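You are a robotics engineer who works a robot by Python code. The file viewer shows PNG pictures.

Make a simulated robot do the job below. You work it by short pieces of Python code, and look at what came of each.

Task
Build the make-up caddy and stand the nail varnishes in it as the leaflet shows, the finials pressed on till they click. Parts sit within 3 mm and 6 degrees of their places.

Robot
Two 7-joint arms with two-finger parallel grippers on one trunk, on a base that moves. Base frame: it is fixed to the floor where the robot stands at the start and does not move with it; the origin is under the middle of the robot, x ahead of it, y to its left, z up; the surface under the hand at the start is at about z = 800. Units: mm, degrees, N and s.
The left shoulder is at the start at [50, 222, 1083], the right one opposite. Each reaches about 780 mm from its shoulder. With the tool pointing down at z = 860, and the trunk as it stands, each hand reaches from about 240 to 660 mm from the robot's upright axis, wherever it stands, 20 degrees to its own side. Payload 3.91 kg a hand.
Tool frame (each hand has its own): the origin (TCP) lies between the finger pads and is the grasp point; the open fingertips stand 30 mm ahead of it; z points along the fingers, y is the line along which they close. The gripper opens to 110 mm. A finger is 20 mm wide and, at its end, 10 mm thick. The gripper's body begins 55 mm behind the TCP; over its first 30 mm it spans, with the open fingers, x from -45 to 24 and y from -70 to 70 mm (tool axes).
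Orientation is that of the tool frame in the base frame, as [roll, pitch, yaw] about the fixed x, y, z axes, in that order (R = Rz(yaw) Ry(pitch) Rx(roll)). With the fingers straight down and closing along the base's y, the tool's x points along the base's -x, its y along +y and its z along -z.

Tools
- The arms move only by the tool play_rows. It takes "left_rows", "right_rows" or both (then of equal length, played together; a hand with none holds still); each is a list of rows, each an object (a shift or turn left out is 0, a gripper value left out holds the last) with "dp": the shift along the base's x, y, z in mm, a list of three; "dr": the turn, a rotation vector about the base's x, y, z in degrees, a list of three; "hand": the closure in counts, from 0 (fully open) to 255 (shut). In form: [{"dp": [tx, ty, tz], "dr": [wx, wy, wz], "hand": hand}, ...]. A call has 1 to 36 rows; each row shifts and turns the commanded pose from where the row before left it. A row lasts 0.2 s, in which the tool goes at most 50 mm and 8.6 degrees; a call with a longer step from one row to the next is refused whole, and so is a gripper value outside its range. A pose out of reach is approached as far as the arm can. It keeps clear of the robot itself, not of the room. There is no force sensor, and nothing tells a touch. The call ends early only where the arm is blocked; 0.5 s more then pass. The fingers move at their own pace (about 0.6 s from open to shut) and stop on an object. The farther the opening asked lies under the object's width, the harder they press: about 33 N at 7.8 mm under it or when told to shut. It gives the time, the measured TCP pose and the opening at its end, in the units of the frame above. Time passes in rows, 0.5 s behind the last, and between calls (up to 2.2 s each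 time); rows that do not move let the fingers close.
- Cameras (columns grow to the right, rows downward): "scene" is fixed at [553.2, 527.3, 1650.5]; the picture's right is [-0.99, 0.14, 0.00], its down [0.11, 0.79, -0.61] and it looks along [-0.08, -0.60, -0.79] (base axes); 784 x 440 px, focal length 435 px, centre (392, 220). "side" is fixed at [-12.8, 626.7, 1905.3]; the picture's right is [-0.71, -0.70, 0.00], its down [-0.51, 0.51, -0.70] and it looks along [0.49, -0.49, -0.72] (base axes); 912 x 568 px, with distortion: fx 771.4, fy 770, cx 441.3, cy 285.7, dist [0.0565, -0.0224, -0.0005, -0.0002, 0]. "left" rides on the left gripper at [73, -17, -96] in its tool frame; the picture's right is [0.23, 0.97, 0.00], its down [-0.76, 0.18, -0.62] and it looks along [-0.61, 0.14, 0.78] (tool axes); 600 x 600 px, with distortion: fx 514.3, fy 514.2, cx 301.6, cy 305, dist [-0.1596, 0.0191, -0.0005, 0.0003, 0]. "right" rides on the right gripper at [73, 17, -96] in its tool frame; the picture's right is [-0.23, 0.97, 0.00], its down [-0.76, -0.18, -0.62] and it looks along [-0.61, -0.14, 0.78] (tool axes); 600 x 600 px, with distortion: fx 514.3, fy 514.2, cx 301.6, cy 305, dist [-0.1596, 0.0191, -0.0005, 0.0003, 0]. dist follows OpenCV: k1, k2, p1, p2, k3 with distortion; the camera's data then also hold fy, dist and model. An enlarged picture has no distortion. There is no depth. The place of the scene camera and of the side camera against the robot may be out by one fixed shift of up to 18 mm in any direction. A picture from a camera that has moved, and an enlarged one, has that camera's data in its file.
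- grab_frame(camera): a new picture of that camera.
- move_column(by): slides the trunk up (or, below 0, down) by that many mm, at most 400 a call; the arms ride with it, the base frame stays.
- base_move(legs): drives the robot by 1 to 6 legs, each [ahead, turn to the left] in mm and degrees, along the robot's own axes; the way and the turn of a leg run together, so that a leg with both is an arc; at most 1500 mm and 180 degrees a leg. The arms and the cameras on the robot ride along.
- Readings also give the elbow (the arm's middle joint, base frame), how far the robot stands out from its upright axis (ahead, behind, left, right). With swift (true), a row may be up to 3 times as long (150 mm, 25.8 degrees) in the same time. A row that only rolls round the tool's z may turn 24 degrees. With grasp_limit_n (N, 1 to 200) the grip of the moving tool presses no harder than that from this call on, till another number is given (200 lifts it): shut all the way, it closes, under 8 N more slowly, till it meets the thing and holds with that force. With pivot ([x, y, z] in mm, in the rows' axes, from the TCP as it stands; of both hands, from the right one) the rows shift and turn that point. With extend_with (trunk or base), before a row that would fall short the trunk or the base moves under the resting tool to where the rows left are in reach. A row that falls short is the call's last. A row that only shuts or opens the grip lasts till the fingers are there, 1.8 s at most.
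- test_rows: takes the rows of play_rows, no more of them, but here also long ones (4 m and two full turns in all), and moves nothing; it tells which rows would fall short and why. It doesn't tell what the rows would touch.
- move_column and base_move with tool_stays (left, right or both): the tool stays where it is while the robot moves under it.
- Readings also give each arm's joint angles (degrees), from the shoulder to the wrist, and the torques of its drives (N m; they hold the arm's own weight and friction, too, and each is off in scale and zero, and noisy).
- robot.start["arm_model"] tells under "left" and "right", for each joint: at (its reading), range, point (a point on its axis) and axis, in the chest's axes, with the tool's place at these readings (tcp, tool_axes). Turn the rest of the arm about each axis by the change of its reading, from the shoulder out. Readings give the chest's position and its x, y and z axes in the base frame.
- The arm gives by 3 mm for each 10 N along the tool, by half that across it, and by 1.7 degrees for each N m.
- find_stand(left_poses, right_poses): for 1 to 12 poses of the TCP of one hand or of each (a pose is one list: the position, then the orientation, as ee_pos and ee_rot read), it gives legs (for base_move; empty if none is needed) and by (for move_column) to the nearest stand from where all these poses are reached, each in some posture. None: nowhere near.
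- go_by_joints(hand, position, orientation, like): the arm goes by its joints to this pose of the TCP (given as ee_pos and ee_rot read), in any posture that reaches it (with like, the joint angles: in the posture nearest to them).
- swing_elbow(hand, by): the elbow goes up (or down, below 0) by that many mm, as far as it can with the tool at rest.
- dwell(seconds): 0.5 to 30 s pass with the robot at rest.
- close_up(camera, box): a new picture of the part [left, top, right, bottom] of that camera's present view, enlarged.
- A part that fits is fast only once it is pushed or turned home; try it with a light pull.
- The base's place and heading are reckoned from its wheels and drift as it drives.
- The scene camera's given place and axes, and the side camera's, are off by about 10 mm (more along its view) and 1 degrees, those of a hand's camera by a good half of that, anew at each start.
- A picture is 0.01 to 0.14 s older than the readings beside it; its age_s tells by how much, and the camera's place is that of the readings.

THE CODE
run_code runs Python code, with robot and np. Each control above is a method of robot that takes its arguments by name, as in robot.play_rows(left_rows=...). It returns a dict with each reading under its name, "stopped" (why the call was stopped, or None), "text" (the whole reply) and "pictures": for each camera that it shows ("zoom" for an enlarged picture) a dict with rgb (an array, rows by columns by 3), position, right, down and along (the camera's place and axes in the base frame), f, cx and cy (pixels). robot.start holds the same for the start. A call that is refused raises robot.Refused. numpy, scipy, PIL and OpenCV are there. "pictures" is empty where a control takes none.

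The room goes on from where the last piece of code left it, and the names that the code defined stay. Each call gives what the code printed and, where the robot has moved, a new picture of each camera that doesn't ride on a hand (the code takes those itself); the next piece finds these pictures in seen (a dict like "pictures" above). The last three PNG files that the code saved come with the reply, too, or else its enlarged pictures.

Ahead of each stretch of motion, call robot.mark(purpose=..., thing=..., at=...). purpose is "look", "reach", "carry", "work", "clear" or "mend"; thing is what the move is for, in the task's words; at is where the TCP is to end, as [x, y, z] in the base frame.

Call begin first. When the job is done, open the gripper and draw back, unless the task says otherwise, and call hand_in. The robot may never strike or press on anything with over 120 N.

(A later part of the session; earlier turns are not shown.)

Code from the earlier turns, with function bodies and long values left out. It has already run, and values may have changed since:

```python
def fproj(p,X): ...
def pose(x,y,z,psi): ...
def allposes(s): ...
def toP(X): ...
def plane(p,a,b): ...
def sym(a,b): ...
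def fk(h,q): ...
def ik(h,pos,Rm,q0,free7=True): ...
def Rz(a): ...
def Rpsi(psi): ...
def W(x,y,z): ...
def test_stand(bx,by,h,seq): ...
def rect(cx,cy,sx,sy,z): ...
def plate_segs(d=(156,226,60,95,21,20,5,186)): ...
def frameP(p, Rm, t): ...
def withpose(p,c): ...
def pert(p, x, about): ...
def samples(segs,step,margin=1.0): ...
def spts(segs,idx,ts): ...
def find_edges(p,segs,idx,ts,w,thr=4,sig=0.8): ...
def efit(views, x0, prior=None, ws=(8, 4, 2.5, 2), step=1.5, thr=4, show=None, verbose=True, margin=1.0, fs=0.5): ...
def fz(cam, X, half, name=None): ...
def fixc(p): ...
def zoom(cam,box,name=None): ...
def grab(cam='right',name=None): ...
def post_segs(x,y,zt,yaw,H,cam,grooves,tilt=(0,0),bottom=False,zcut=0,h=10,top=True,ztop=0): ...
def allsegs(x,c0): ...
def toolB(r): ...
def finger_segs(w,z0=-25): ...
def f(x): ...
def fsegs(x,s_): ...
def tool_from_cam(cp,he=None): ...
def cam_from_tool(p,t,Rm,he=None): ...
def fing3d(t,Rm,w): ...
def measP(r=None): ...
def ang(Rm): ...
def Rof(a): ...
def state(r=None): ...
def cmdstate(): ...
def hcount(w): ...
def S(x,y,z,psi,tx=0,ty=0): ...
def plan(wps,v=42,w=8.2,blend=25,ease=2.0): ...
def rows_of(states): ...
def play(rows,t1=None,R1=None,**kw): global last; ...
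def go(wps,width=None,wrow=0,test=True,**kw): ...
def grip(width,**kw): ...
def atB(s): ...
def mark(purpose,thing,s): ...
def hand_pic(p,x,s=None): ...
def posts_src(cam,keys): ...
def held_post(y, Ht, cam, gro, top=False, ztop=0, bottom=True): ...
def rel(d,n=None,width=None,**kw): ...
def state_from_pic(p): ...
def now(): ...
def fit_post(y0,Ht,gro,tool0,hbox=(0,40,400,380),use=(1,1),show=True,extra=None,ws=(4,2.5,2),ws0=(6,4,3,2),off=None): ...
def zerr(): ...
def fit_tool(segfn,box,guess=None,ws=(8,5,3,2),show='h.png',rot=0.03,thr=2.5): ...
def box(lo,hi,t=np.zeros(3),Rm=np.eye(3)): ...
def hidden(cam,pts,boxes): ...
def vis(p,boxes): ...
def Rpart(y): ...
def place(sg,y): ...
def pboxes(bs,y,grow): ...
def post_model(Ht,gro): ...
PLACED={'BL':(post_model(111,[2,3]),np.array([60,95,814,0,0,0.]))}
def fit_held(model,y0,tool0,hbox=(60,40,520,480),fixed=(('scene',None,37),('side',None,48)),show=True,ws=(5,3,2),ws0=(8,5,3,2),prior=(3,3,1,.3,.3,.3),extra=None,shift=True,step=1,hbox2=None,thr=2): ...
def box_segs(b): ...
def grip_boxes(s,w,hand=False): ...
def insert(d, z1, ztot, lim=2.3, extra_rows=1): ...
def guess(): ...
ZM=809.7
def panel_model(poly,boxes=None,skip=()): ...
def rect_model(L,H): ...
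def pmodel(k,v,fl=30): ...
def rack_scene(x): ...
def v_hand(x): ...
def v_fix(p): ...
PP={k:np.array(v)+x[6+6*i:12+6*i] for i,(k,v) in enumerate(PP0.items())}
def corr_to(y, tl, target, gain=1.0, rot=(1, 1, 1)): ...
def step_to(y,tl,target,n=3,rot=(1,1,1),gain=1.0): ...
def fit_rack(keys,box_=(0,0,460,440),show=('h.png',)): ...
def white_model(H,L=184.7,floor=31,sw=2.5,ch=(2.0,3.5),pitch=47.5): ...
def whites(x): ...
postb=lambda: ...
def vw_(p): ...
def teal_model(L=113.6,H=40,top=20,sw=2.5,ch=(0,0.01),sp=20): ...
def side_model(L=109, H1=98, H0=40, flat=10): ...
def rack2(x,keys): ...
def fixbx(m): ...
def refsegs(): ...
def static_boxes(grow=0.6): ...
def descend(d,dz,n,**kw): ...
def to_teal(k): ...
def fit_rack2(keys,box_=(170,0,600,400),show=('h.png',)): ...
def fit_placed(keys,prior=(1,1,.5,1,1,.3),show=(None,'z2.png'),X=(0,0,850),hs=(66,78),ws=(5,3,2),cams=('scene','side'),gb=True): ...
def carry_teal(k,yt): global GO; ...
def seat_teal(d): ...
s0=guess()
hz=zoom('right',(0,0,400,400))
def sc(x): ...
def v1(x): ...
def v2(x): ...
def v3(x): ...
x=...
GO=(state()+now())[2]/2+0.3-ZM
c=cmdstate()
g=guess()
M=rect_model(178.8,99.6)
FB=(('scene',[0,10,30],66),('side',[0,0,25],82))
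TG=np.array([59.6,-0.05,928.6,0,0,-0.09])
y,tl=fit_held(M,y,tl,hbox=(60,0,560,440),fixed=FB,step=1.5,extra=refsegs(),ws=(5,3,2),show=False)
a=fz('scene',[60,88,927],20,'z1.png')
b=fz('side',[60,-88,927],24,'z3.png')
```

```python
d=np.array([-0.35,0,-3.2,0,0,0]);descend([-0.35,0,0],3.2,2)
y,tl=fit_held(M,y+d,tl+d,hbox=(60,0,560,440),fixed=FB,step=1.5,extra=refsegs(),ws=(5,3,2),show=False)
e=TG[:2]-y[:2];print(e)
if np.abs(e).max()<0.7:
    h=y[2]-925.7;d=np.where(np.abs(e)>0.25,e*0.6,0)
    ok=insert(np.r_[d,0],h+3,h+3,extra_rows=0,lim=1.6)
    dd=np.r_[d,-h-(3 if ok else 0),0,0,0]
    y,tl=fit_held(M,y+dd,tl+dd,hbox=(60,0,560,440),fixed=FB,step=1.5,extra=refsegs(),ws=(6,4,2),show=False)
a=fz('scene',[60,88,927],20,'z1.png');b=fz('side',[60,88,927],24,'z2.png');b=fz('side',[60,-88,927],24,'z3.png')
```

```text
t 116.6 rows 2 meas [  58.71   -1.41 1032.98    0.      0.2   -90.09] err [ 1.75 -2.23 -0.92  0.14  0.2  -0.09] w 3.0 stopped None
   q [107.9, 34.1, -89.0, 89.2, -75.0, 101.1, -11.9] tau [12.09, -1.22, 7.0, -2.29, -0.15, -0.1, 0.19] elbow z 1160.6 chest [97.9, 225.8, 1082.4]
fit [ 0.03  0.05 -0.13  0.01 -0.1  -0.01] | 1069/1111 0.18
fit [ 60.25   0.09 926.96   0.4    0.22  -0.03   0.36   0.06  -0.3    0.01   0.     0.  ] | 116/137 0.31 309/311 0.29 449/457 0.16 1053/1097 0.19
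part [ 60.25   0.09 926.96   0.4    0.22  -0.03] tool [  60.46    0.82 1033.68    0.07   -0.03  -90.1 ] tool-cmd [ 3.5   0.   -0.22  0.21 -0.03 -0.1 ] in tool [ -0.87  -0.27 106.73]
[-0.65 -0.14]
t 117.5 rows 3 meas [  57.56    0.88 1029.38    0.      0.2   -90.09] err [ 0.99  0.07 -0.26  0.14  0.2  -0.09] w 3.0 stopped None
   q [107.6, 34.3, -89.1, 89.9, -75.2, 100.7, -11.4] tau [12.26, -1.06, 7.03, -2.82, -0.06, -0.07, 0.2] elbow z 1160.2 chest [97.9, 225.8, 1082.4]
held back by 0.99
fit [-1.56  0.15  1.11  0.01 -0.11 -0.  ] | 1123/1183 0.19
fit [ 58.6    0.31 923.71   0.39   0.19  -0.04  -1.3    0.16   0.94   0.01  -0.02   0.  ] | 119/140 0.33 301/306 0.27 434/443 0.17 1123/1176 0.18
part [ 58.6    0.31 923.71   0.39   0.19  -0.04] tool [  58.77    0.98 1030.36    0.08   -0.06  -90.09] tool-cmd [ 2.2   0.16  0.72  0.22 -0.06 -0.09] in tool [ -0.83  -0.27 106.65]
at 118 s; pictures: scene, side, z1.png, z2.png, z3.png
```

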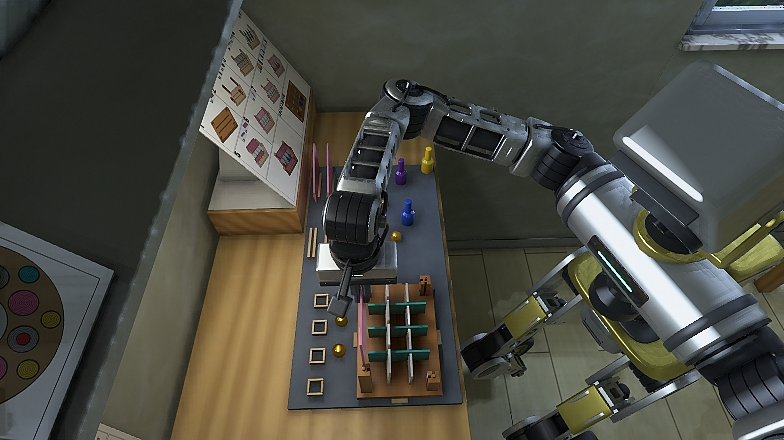

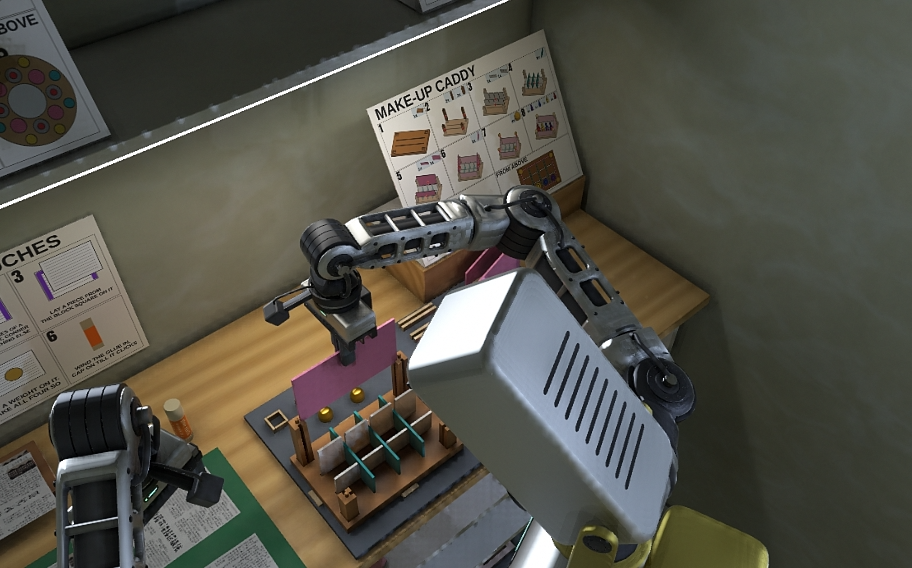

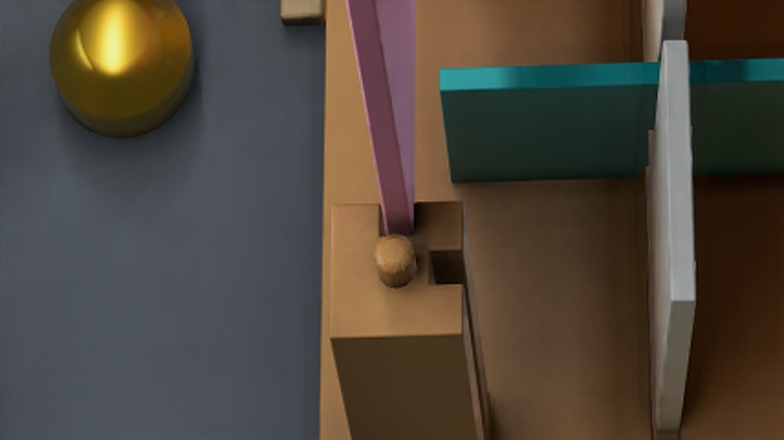

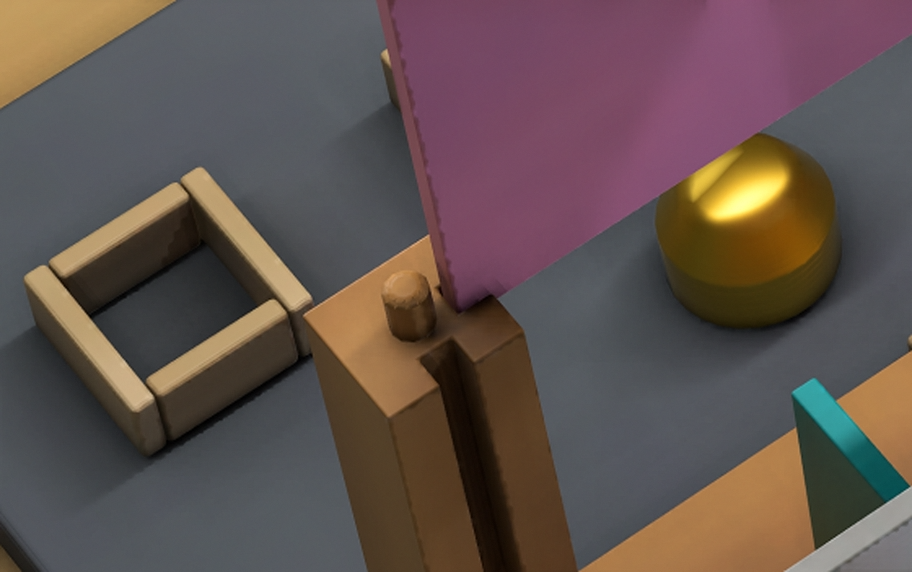

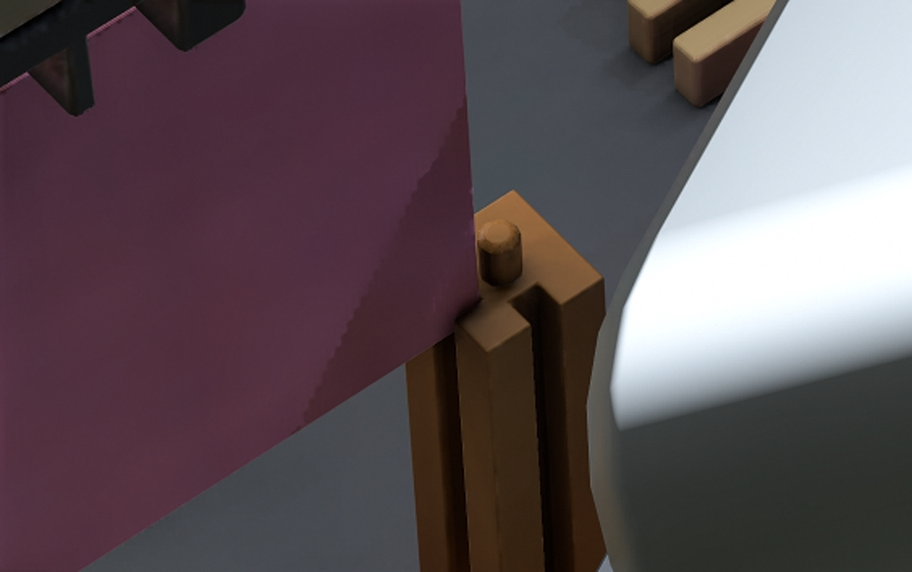

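```python
d=corr_to(y,tl,[59.6,0.0,y[2],0.15,0.19,-0.04]);print(d)
e0=zerr();h=y[2]-825
descend(d,h-8,7);e=zerr()-e0;print('held back',e)
if e<3.5:
    rel([0,0,-(8+e+1.6)],n=2);print(zerr()-e0)
    dd=d.copy();dd[2]=-h
    y,tl=fit_held(M,np.array([59.6,0,825,.1,.2,0]),tl+dd,hbox=(60,0,560,440),fixed=FB,step=1.5,extra=refsegs(),ws=(6,4,2),shift=False)
```

```text
[ 0.99  0.14 -0.   -0.24 -0.   -0.  ]
t 119.3 rows 7 meas [ 59.47  -1.02 937.58  -0.5    0.2  -90.09] err [ 1.91 -1.98 -1.35 -0.12  0.2  -0.09] w 3.0 stopped None
   q [98.4, 36.1, -93.2, 94.8, -83.0, 91.7, -10.0] tau [12.64, -1.11, 7.41, -2.07, -0.06, -0.05, 0.22] elbow z 1117.4 chest [97.9, 225.8, 1082.4]
held back -1.404027393850356
t 120.0 rows 2 meas [ 59.42  -0.53 931.98  -0.3    0.1  -90.09] err [ 1.86 -1.48  1.25  0.08  0.1  -0.09] w 3.0 stopped None
   q [97.8, 36.2, -93.4, 95.0, -83.6, 91.0, -10.0] tau [10.99, -1.56, 6.06, -2.18, -0.13, 0.06, 0.27] elbow z 1111.7 chest [97.5, 225.7, 1082.5]
0.6408735861654122
fit [ 0.91 -0.09  1.05  0.07 -0.08 -0.01] | 715/734 0.20
fit [ 60.14  -0.2  825.84   0.04   0.26  -0.1    0.98  -0.1    1.14   0.1   -0.07  -0.04] | 142/142 0.12 149/149 0.34 144/145 0.20 711/729 0.20
part [ 60.14  -0.2  825.84   0.04   0.26  -0.1 ] tool [ 60.75   1.02 932.8   -0.05  -0.13 -90.14] tool-cmd [ 3.19  0.06  2.06  0.33 -0.12 -0.13] in tool [ -1.11  -0.84 106.95]
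at 120 s; pictures: scene, side, h.png, z1.png, z2.png
```

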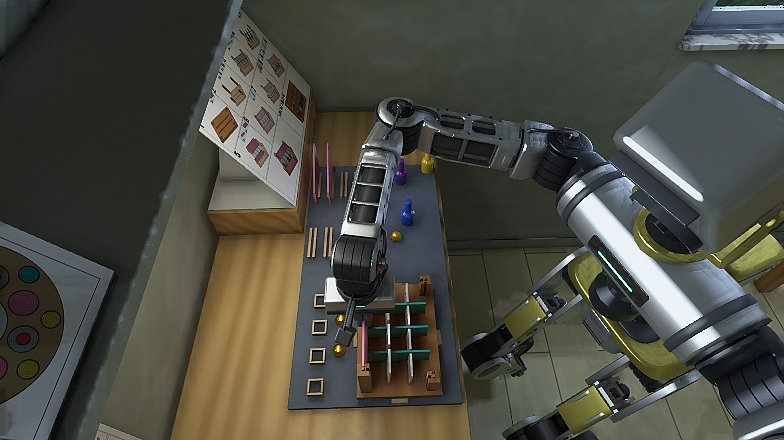

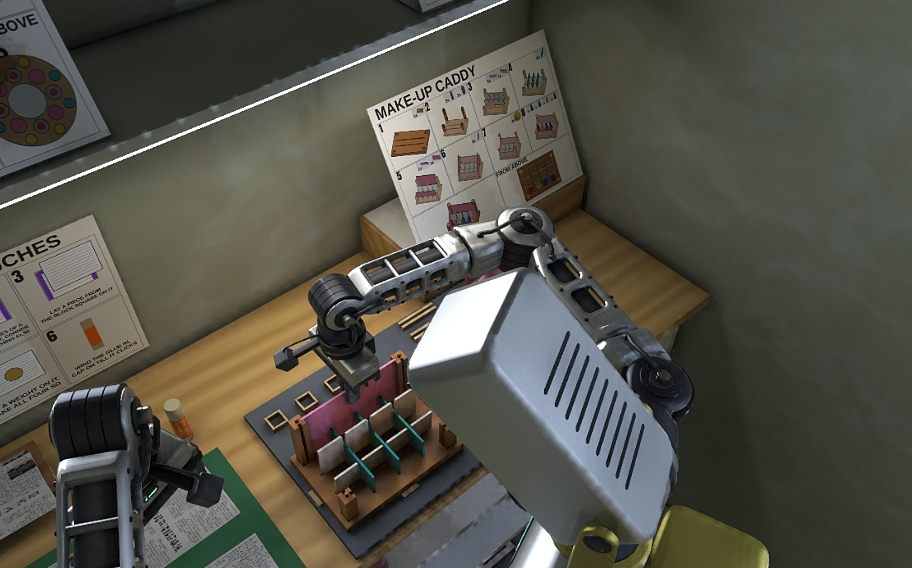

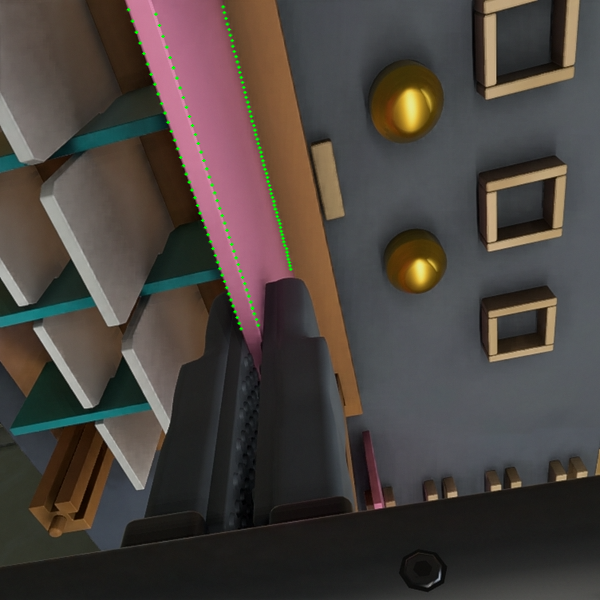

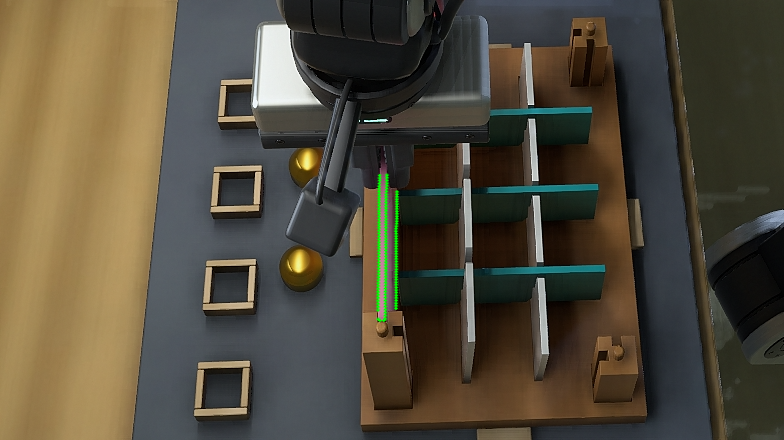

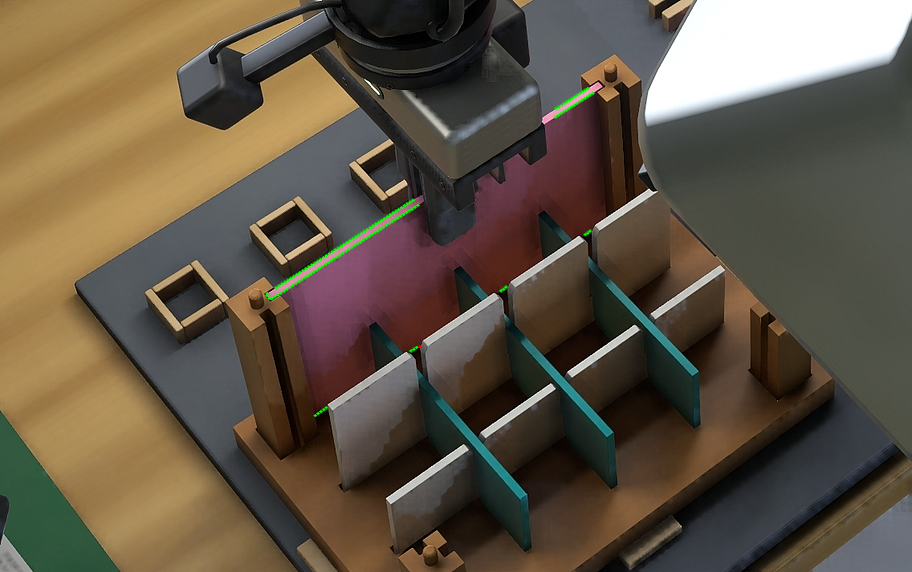

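```python
PLACED['pb']=(M,np.array([60,-0.1,825.5,0,0,0.]))
mark('clear','back wall',[60,0,980]);grip(17)
c=cmdstate();mark('reach','front wall',[77,-253,872])
go([S(c[0],c[1],982,-90),S(74,-150,982,-90),S(74,-252.5,940,-90),S(74,-252.5,902,-90)],blend=25)
tl=fit_rack(['pf'],box_=(100,0,500,440))
fit_placed(['wt','ws','t1','t2','t3','pb','BL','BR','FL','FR'],show=('z1.png','z2.png'),X=(0,0,860),hs=(72,88))
```

```text
t 120.5 rows 1 meas [ 58.69  -1.21 930.38  -0.3    0.2  -90.09] err [ 1.13 -2.16 -0.35  0.08  0.2  -0.09] w 16.9 stopped None
   q [97.6, 36.3, -93.5, 95.2, -83.8, 90.8, -9.9] tau [12.31, -1.98, 7.21, -2.15, -0.15, 0.01, 0.2] elbow z 1112.4 chest [97.8, 225.8, 1082.4]
t 122.9 rows 10 meas [  76.38 -253.86  899.08   -0.      0.1   -89.99] err [ 2.38 -1.36 -2.92 -0.    0.1   0.01] w 16.9 stopped None
   q [93.4, 78.9, -93.4, 107.5, -89.3, 89.8, -40.2] tau [7.62, -1.79, 7.21, -1.21, -0.14, 0.03, 0.19] elbow z 1091.0 chest [97.3, 224.3, 1085.6]
fit [ 0.31 -0.    0.16  0.    0.    0.03] | 124/124 0.09
tool [  77.87 -252.5   899.34    0.      0.    -89.97] tool-cmd [ 3.87 -0.   -2.66  0.    0.    0.03]
2751/2987 0.16 2556/2654 0.15
wt [ 19.71  -0.46 814.98   0.06  -2.34  -0.01]
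ws [-20.31  -0.45 814.79   0.02  -2.12  -0.02]
t1 [ -1.11  47.24 825.39   1.31   0.4   -0.24]
t2 [ -1.19  -0.28 825.48   0.07   0.46  -0.2 ]
t3 [ -1.19 -48.02 825.37   0.04   0.3   -0.25]
pb [ 60.3   -0.1  825.59  -0.04   0.1   -0.13]
BL [ 59.88  94.77 814.85   0.03   0.16   0.44]
BR [ 59.72 -95.4  814.84  -0.05   0.02  -0.67]
FL [-60.19  95.29 814.66   0.07   0.43  -0.27]
FR [-60.31 -95.1  814.58   0.13   0.38  -0.08]
at 123 s; pictures: scene, side, h.png, z1.png, z2.png
```

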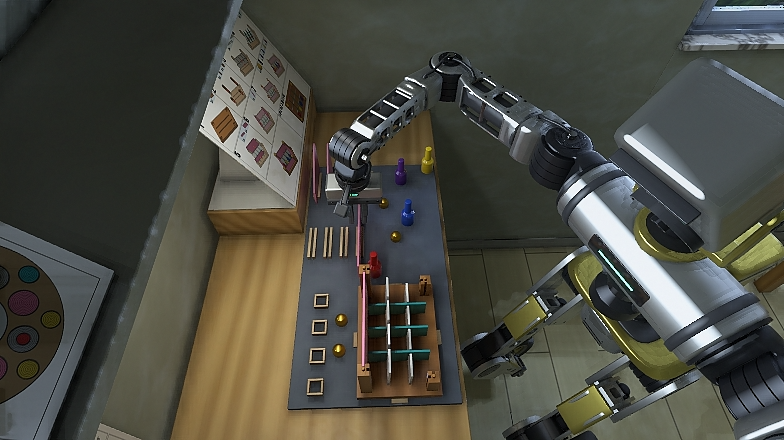

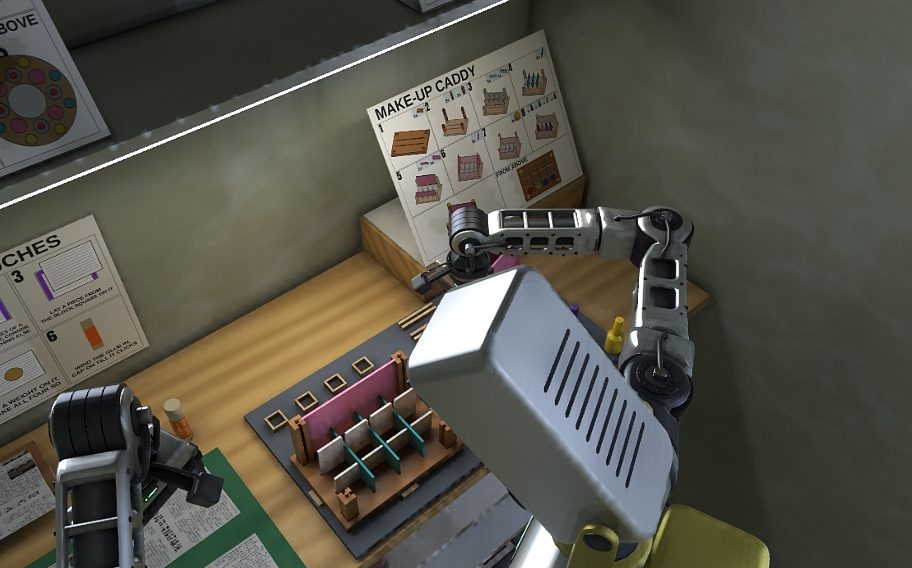

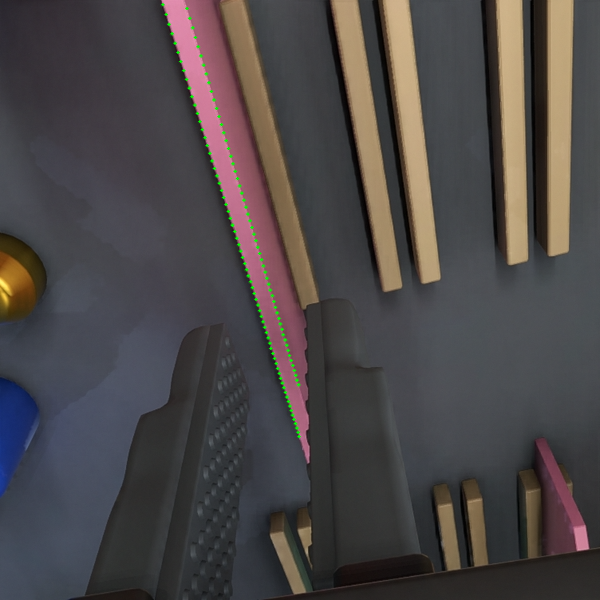

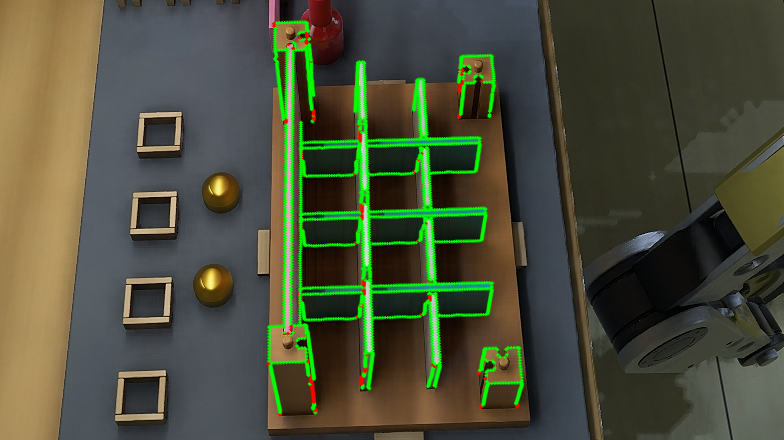

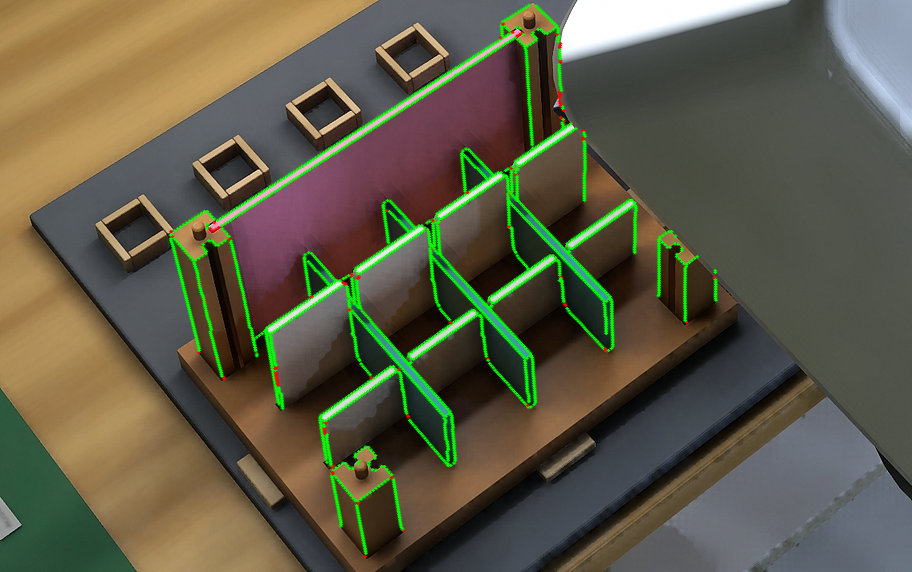

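```python
rel(np.r_[[77.1,-253.2,872]-tl[:3]],v=25);grip(0)
GO=(state()+now())[2]/2+0.3-ZM;print(GO);c=cmdstate();mark('carry','front wall',[-60,-23.5,825+GO])
go([S(c[0],c[1],968,-90),S(-40,-245,968,-90),S(-63,-24,962,-90),S(-63,-24,885+GO,-90)],blend=30)
g=guess();M=rect_model(178.8,49.6)
REFK=['FL','FR','t1','t2','t3','ws','wt']
FF=(('scene',[0,10,10],60),('side',[0,0,15],72))
y,tl=fit_held(M,[g[0]-.4,g[1]+23.5,g[2]-GO,0,0,0],g,hbox=(60,0,560,440),fixed=FF,step=1.5,extra=refsegs(),ws=(8,5,3,2))
```

```text
t 124.0 rows 3 meas [  74.93 -254.42  873.88    0.     -0.    -89.99] err [ 1.7  -1.22 -0.78  0.   -0.    0.01] w 16.9 stopped None
   q [90.3, 78.9, -94.8, 107.6, -91.3, 85.7, -40.0] tau [7.58, -0.99, 7.04, -0.8, -0.05, -0.04, 0.22] elbow z 1084.5 chest [97.3, 224.3, 1085.6]
t 124.5 rows 1 meas [  74.93 -254.42  873.88    0.     -0.    -89.99] err [ 1.7  -1.22 -0.78  0.   -0.    0.01] w 3.0 stopped None
   q [90.3, 78.9, -94.7, 107.6, -91.3, 85.7, -40.0] tau [7.37, -1.33, 7.09, -1.58, -0.06, -0.04, 0.2] elbow z 1084.5 chest [97.3, 224.3, 1085.6]
64.08492097544695
t 127.4 rows 12 meas [-61.66 -23.14 948.88   0.    -0.   -89.99] err [ 1.34  0.86 -0.2   0.   -0.    0.01] w 3.0 stopped None
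   q [102.9, 41.9, -92.4, 122.9, -78.5, 90.0, 12.1] tau [9.76, -0.68, 6.58, -2.48, -0.22, -0.07, 0.21] elbow z 1132.4 chest [97.7, 226.2, 1081.3]
fit [ 1.02  0.36 -0.6   0.03  0.1  -0.03] | 985/1041 0.15
fit [-60.69   1.45 885.11  -0.01   0.24  -0.05   1.05   0.35  -0.6    0.03   0.11  -0.04] | 129/129 0.12 158/202 0.27 313/321 0.41 991/1047 0.16
part [-60.69   1.45 885.11  -0.01   0.24  -0.05] tool [-60.37 -21.65 948.59   0.03   0.11 -90.04] tool-cmd [ 2.63  2.35 -0.5   0.03  0.11 -0.04] in tool [23.06 -0.21 63.49]
at 127 s; pictures: scene, side, h.png, z1.png, z2.png
```

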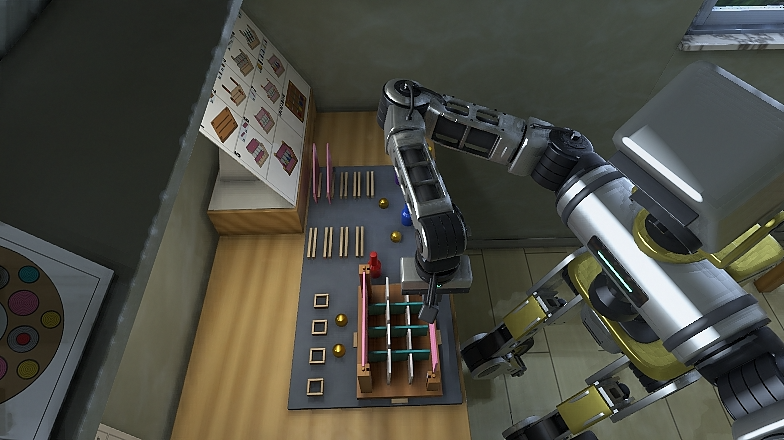

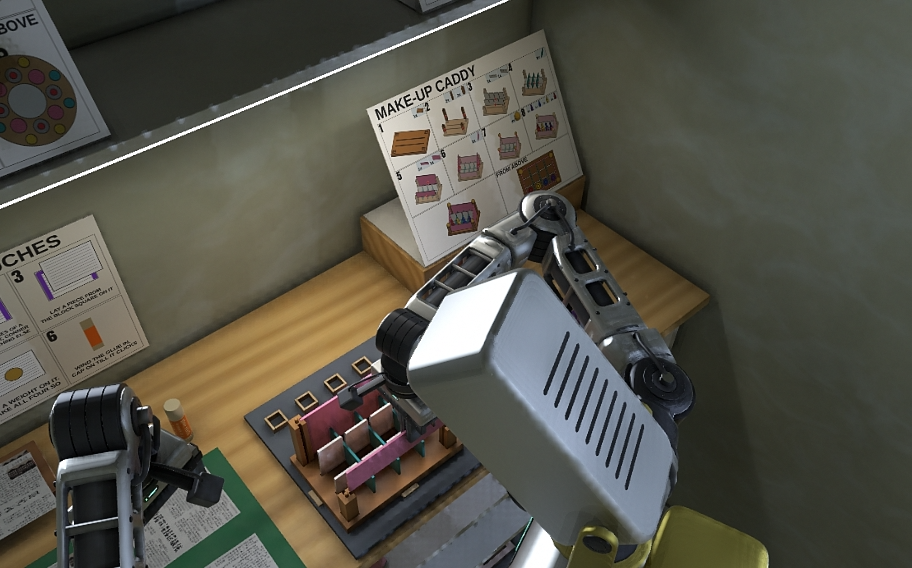

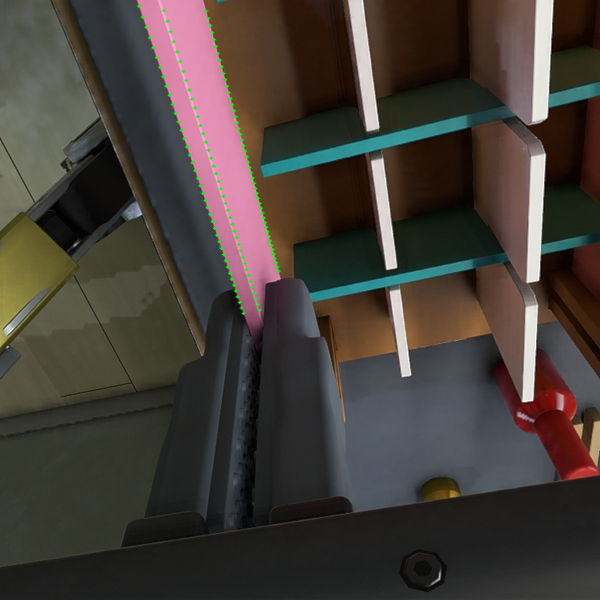

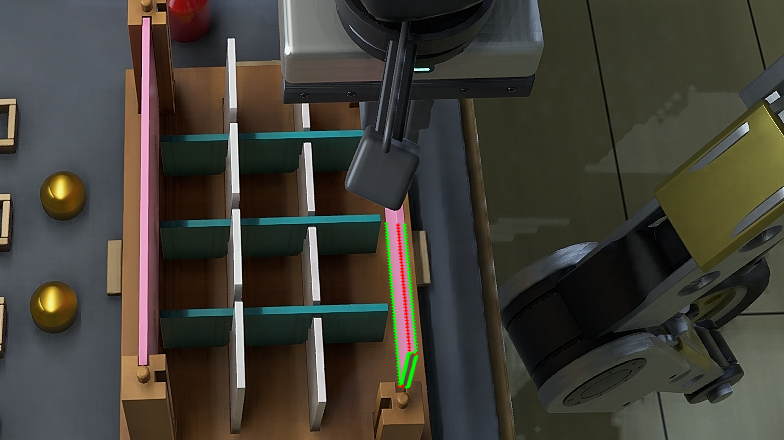

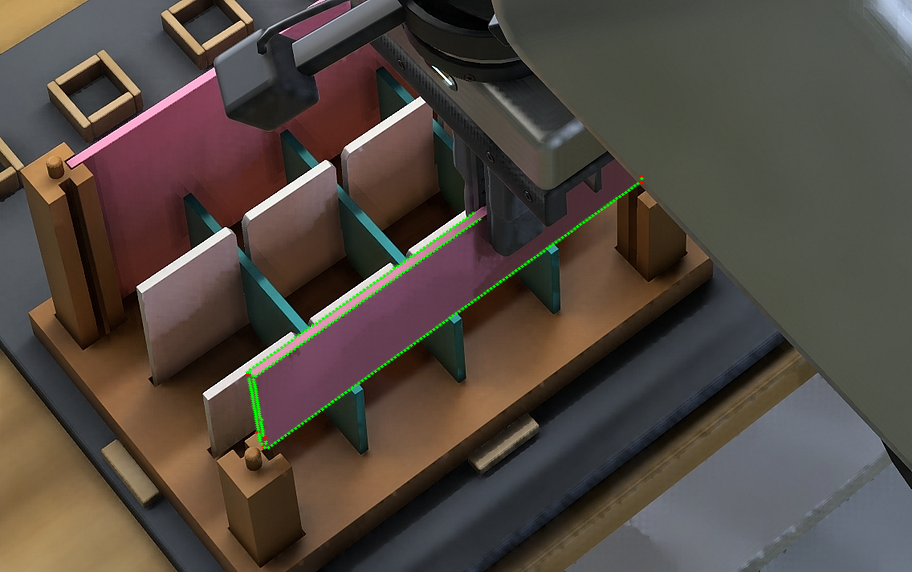

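```python
mark('work','front wall',[-60,-23,889])
d=np.array([0.4,-1.2,-7,0,0,0]);descend([0.4,-1.2,0],7,3)
y,tl=fit_held(M,y+d,tl+d,hbox=(60,0,560,440),fixed=FF,step=1.5,extra=refsegs(),ws=(5,3,2),show=False)
a=fz('scene',[-60,88,877],20,'z1.png');b=fz('side',[-60,88,877],24,'z2.png')
```

```text
t 128.5 rows 3 meas [-61.16 -25.9  942.28  -0.     0.1  -89.99] err [ 1.44 -0.7   0.2  -0.    0.1   0.01] w 3.0 stopped None
   q [102.1, 42.6, -93.0, 123.5, -79.6, 89.5, 11.8] tau [9.67, -0.94, 6.71, -2.3, -0.14, -0.05, 0.25] elbow z 1128.8 chest [97.8, 226.1, 1081.3]
fit [ 0.59 -2.17  0.07 -0.02  0.01  0.05] | 960/1010 0.17
fit [-59.75  -1.98 878.15   0.04   0.27   0.03   0.58  -2.17   0.09  -0.02   0.01   0.05] | 129/129 0.15 163/202 0.21 310/319 0.26 963/1017 0.17
part [-59.75  -1.98 878.15   0.04   0.27   0.03] tool [-59.39 -25.02 941.68   0.02   0.12 -89.99] tool-cmd [ 3.21  0.18 -0.41  0.02  0.12  0.01] in tool [23.03 -0.22 63.54]
at 128 s; pictures: scene, side, z1.png, z2.png
```

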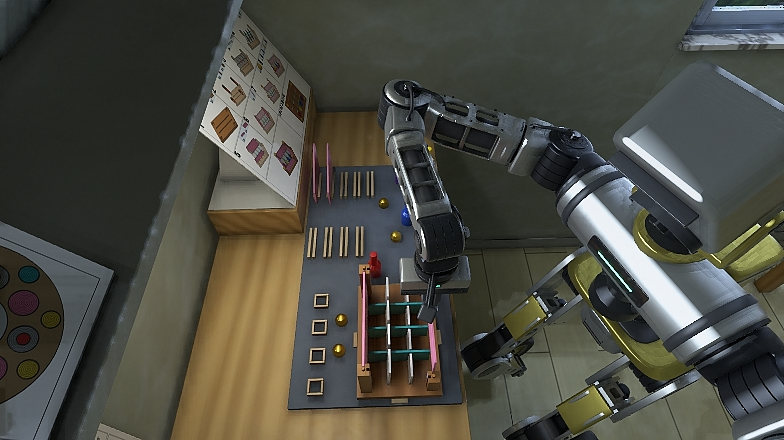

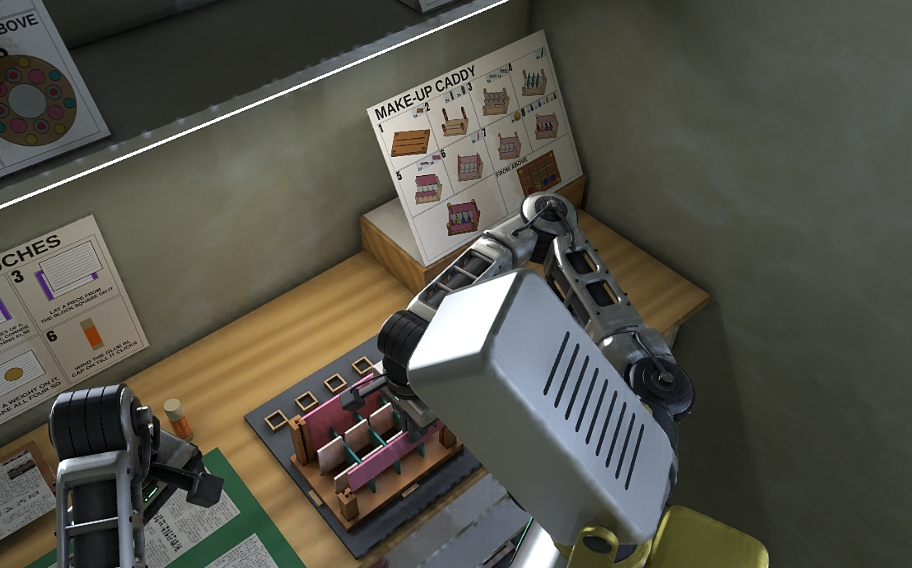

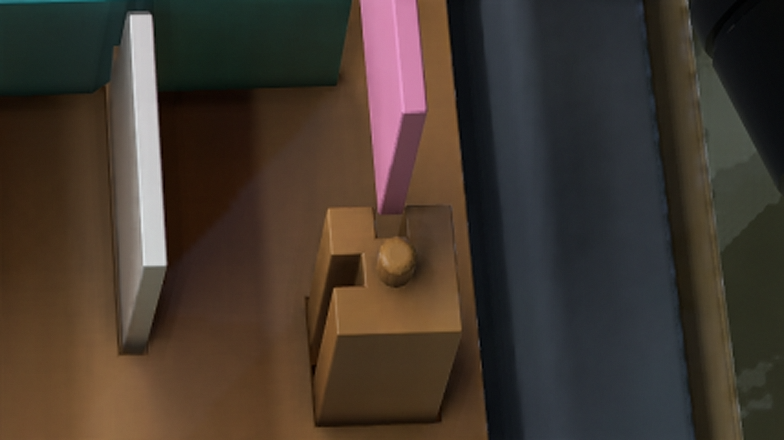

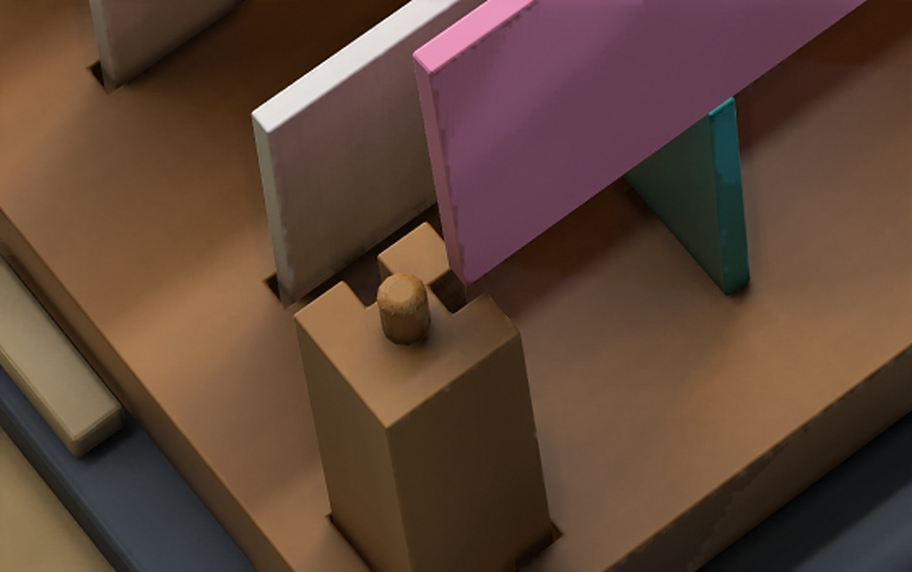

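```python
d=np.array([0,1.6,-0.8,0,0,0]);descend([0,0.7,0],0.8,2)
y,tl=fit_held(M,y+d,tl+d,hbox=(60,0,560,440),fixed=FF,step=1.5,extra=refsegs(),ws=(5,3,2),show=False)
e=np.array([-59.85,0])-y[:2];print(e)
if abs(e[0])<0.5 and abs(e[1])<0.8:
    h=y[2]-875.6
    ok=insert([0,0,0],h+3.5,h+3.5,extra_rows=0,lim=1.6)
    dd=np.r_[0,0,-h-(3.5 if ok else 0),0,0,0]
    y,tl=fit_held(M,y+dd,tl+dd,hbox=(60,0,560,440),fixed=FF,step=1.5,extra=refsegs(),ws=(6,4,2),show=False)
a=fz('scene',[-60,88,877],20,'z1.png');b=fz('side',[-60,88,877],24,'z2.png')
```

```text
t 129.1 rows 2 meas [-60.94 -26.08 939.78  -0.     0.1  -89.99] err [ 1.66 -1.58 -1.5  -0.    0.1   0.01] w 3.0 stopped None
   q [101.9, 42.4, -93.1, 123.3, -79.9, 89.3, 12.0] tau [9.93, -2.09, 6.53, -2.75, -0.2, -0.1, 0.16] elbow z 1128.0 chest [97.8, 226.1, 1081.3]
fit [ 0.02 -0.22 -0.59 -0.   -0.   -0.02] | 951/1005 0.17
fit [-59.76  -0.66 876.75   0.06   0.27   0.05  -0.01  -0.22  -0.55   0.01  -0.01  -0.01] | 129/129 0.17 161/200 0.22 317/321 0.23 956/1012 0.18
part [-59.76  -0.66 876.75   0.06   0.27   0.05] tool [-59.4  -23.65 940.33   0.02   0.11 -90.  ] tool-cmd [ 3.2   0.85 -0.95  0.02  0.11  0.  ] in tool [22.96 -0.24 63.6 ]
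[-0.09  0.66]
t 130.1 rows 3 meas [-61.11 -25.5  935.68   0.    -0.   -89.99] err [ 1.49 -1.   -0.96  0.   -0.    0.01] w 3.0 stopped None
   q [101.4, 42.4, -93.4, 123.5, -80.6, 88.9, 12.1] tau [9.91, -1.28, 6.84, -2.03, -0.13, -0.07, 0.22] elbow z 1126.0 chest [97.8, 226.1, 1081.3]
held back by 0.4
fit [-0.4   0.11  0.51 -0.02 -0.03 -0.  ] | 928/986 0.16
fit [-60.1   -0.54 872.8    0.04   0.23   0.03  -0.41   0.11   0.52  -0.02  -0.04   0.  ] | 129/129 0.13 151/191 0.23 299/306 0.25 936/994 0.17
part [-60.1   -0.54 872.8    0.04   0.23   0.03] tool [-59.81 -23.53 936.21   0.01   0.07 -89.99] tool-cmd [ 2.79  0.97 -0.43  0.01  0.07  0.01] in tool [22.98 -0.21 63.41]
at 130 s; pictures: scene, side, z1.png, z2.png
```

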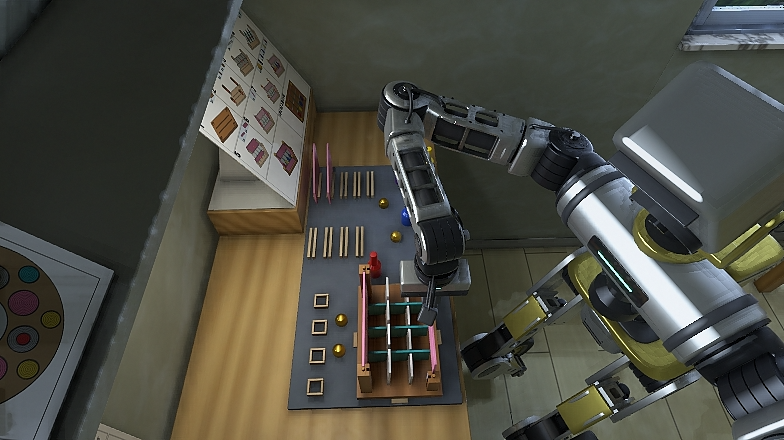

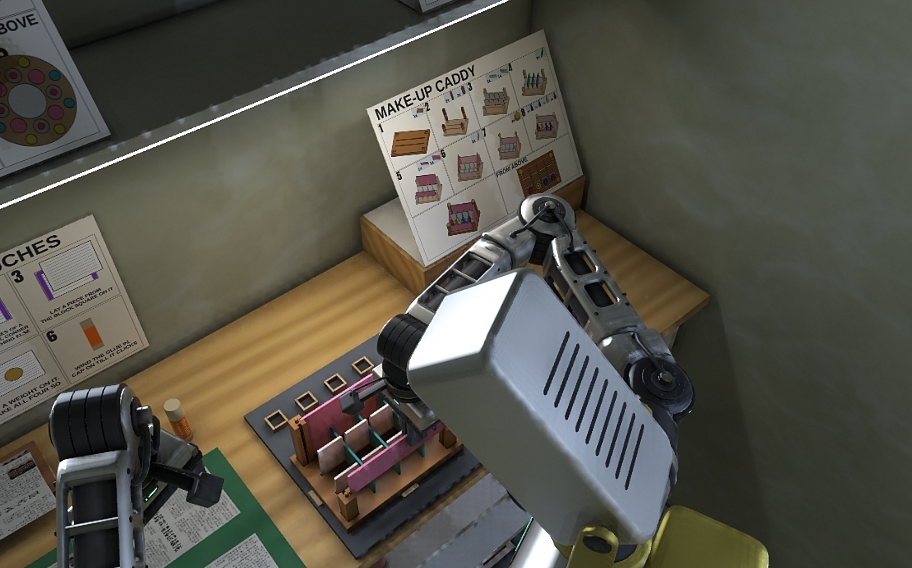

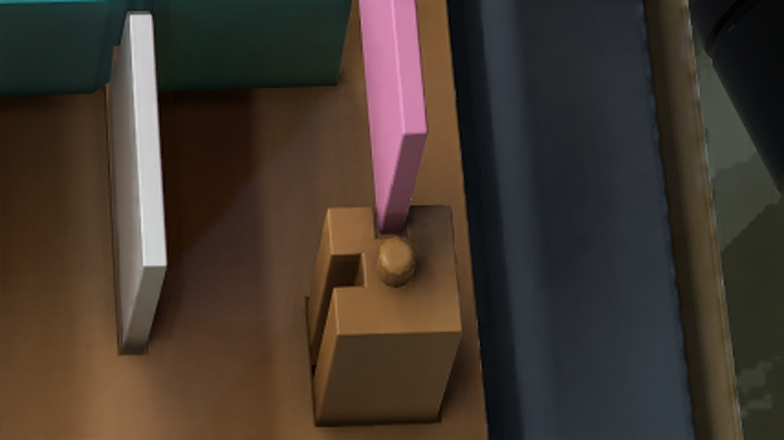

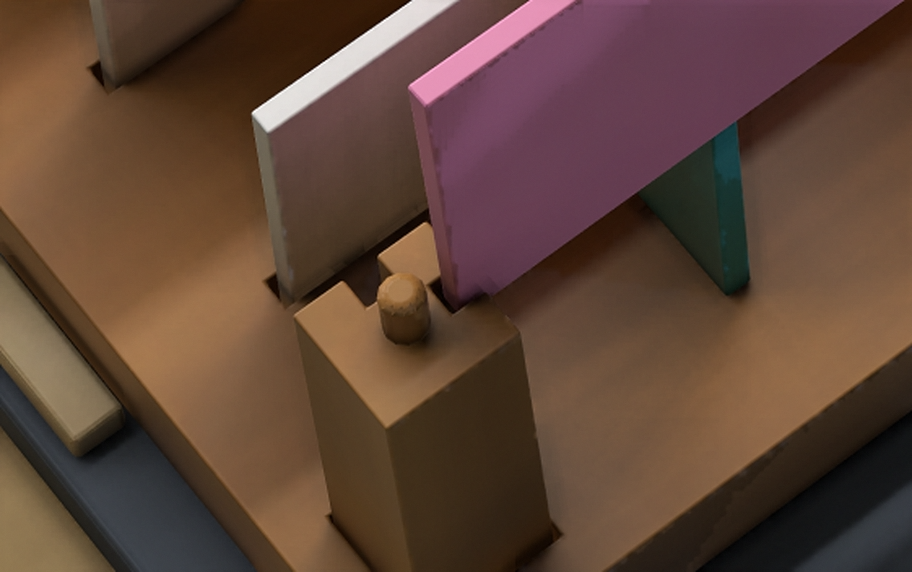

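```python
h=y[2]-825
ok=insert([-0.3,0,0],8.5,h+1.3,extra_rows=0,lim=1.8)
dd=np.r_[-0.3,0,-h if ok else -4,0,0,0]
y,tl=fit_held(M,y+dd,tl+dd,hbox=(60,0,560,440),fixed=FF,step=1.5,extra=refsegs(),ws=(6,4,2))
```

```text
t 131.4 rows 4 meas [-61.17 -26.81 928.18  -0.     0.1  -89.99] err [ 1.73 -2.31  0.04 -0.    0.1   0.01] w 3.0 stopped None
   q [100.5, 42.5, -94.1, 124.0, -81.9, 88.2, 12.3] tau [9.95, -0.9, 6.76, -2.38, -0.15, -0.04, 0.23] elbow z 1126.4 chest [97.8, 226.1, 1081.3]
held back by 0.45
t 132.9 rows 6 meas [-62.41 -25.54 889.58   0.1   -0.1  -89.89] err [ 0.49 -1.04  2.05  0.1  -0.1   0.11] w 3.0 stopped None
   q [95.8, 42.4, -97.2, 124.4, -88.4, 84.7, 12.9] tau [8.27, -1.2, 4.98, -1.92, -0.01, 0.05, 0.2] elbow z 1102.0 chest [97.5, 226.1, 1081.4]
held back by 1.77
fit [ 0.02 -0.34  0.16  0.07 -0.26 -0.02] | 668/702 0.21
fit [-60.19  -0.87 825.59   0.19   0.11   0.     0.01  -0.34   0.22   0.09  -0.25  -0.01] | 112/113 0.15 97/97 0.11 211/213 0.28 675/707 0.20
part [-60.19  -0.87 825.59   0.19   0.11   0.  ] tool [-60.1  -23.87 888.62   0.1   -0.18 -90.01] tool-cmd [ 2.8   0.63  1.09  0.1  -0.18 -0.01] in tool [22.89 -0.3  63.07]
at 133 s; pictures: scene, side, h.png, z1.png, z2.png
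```

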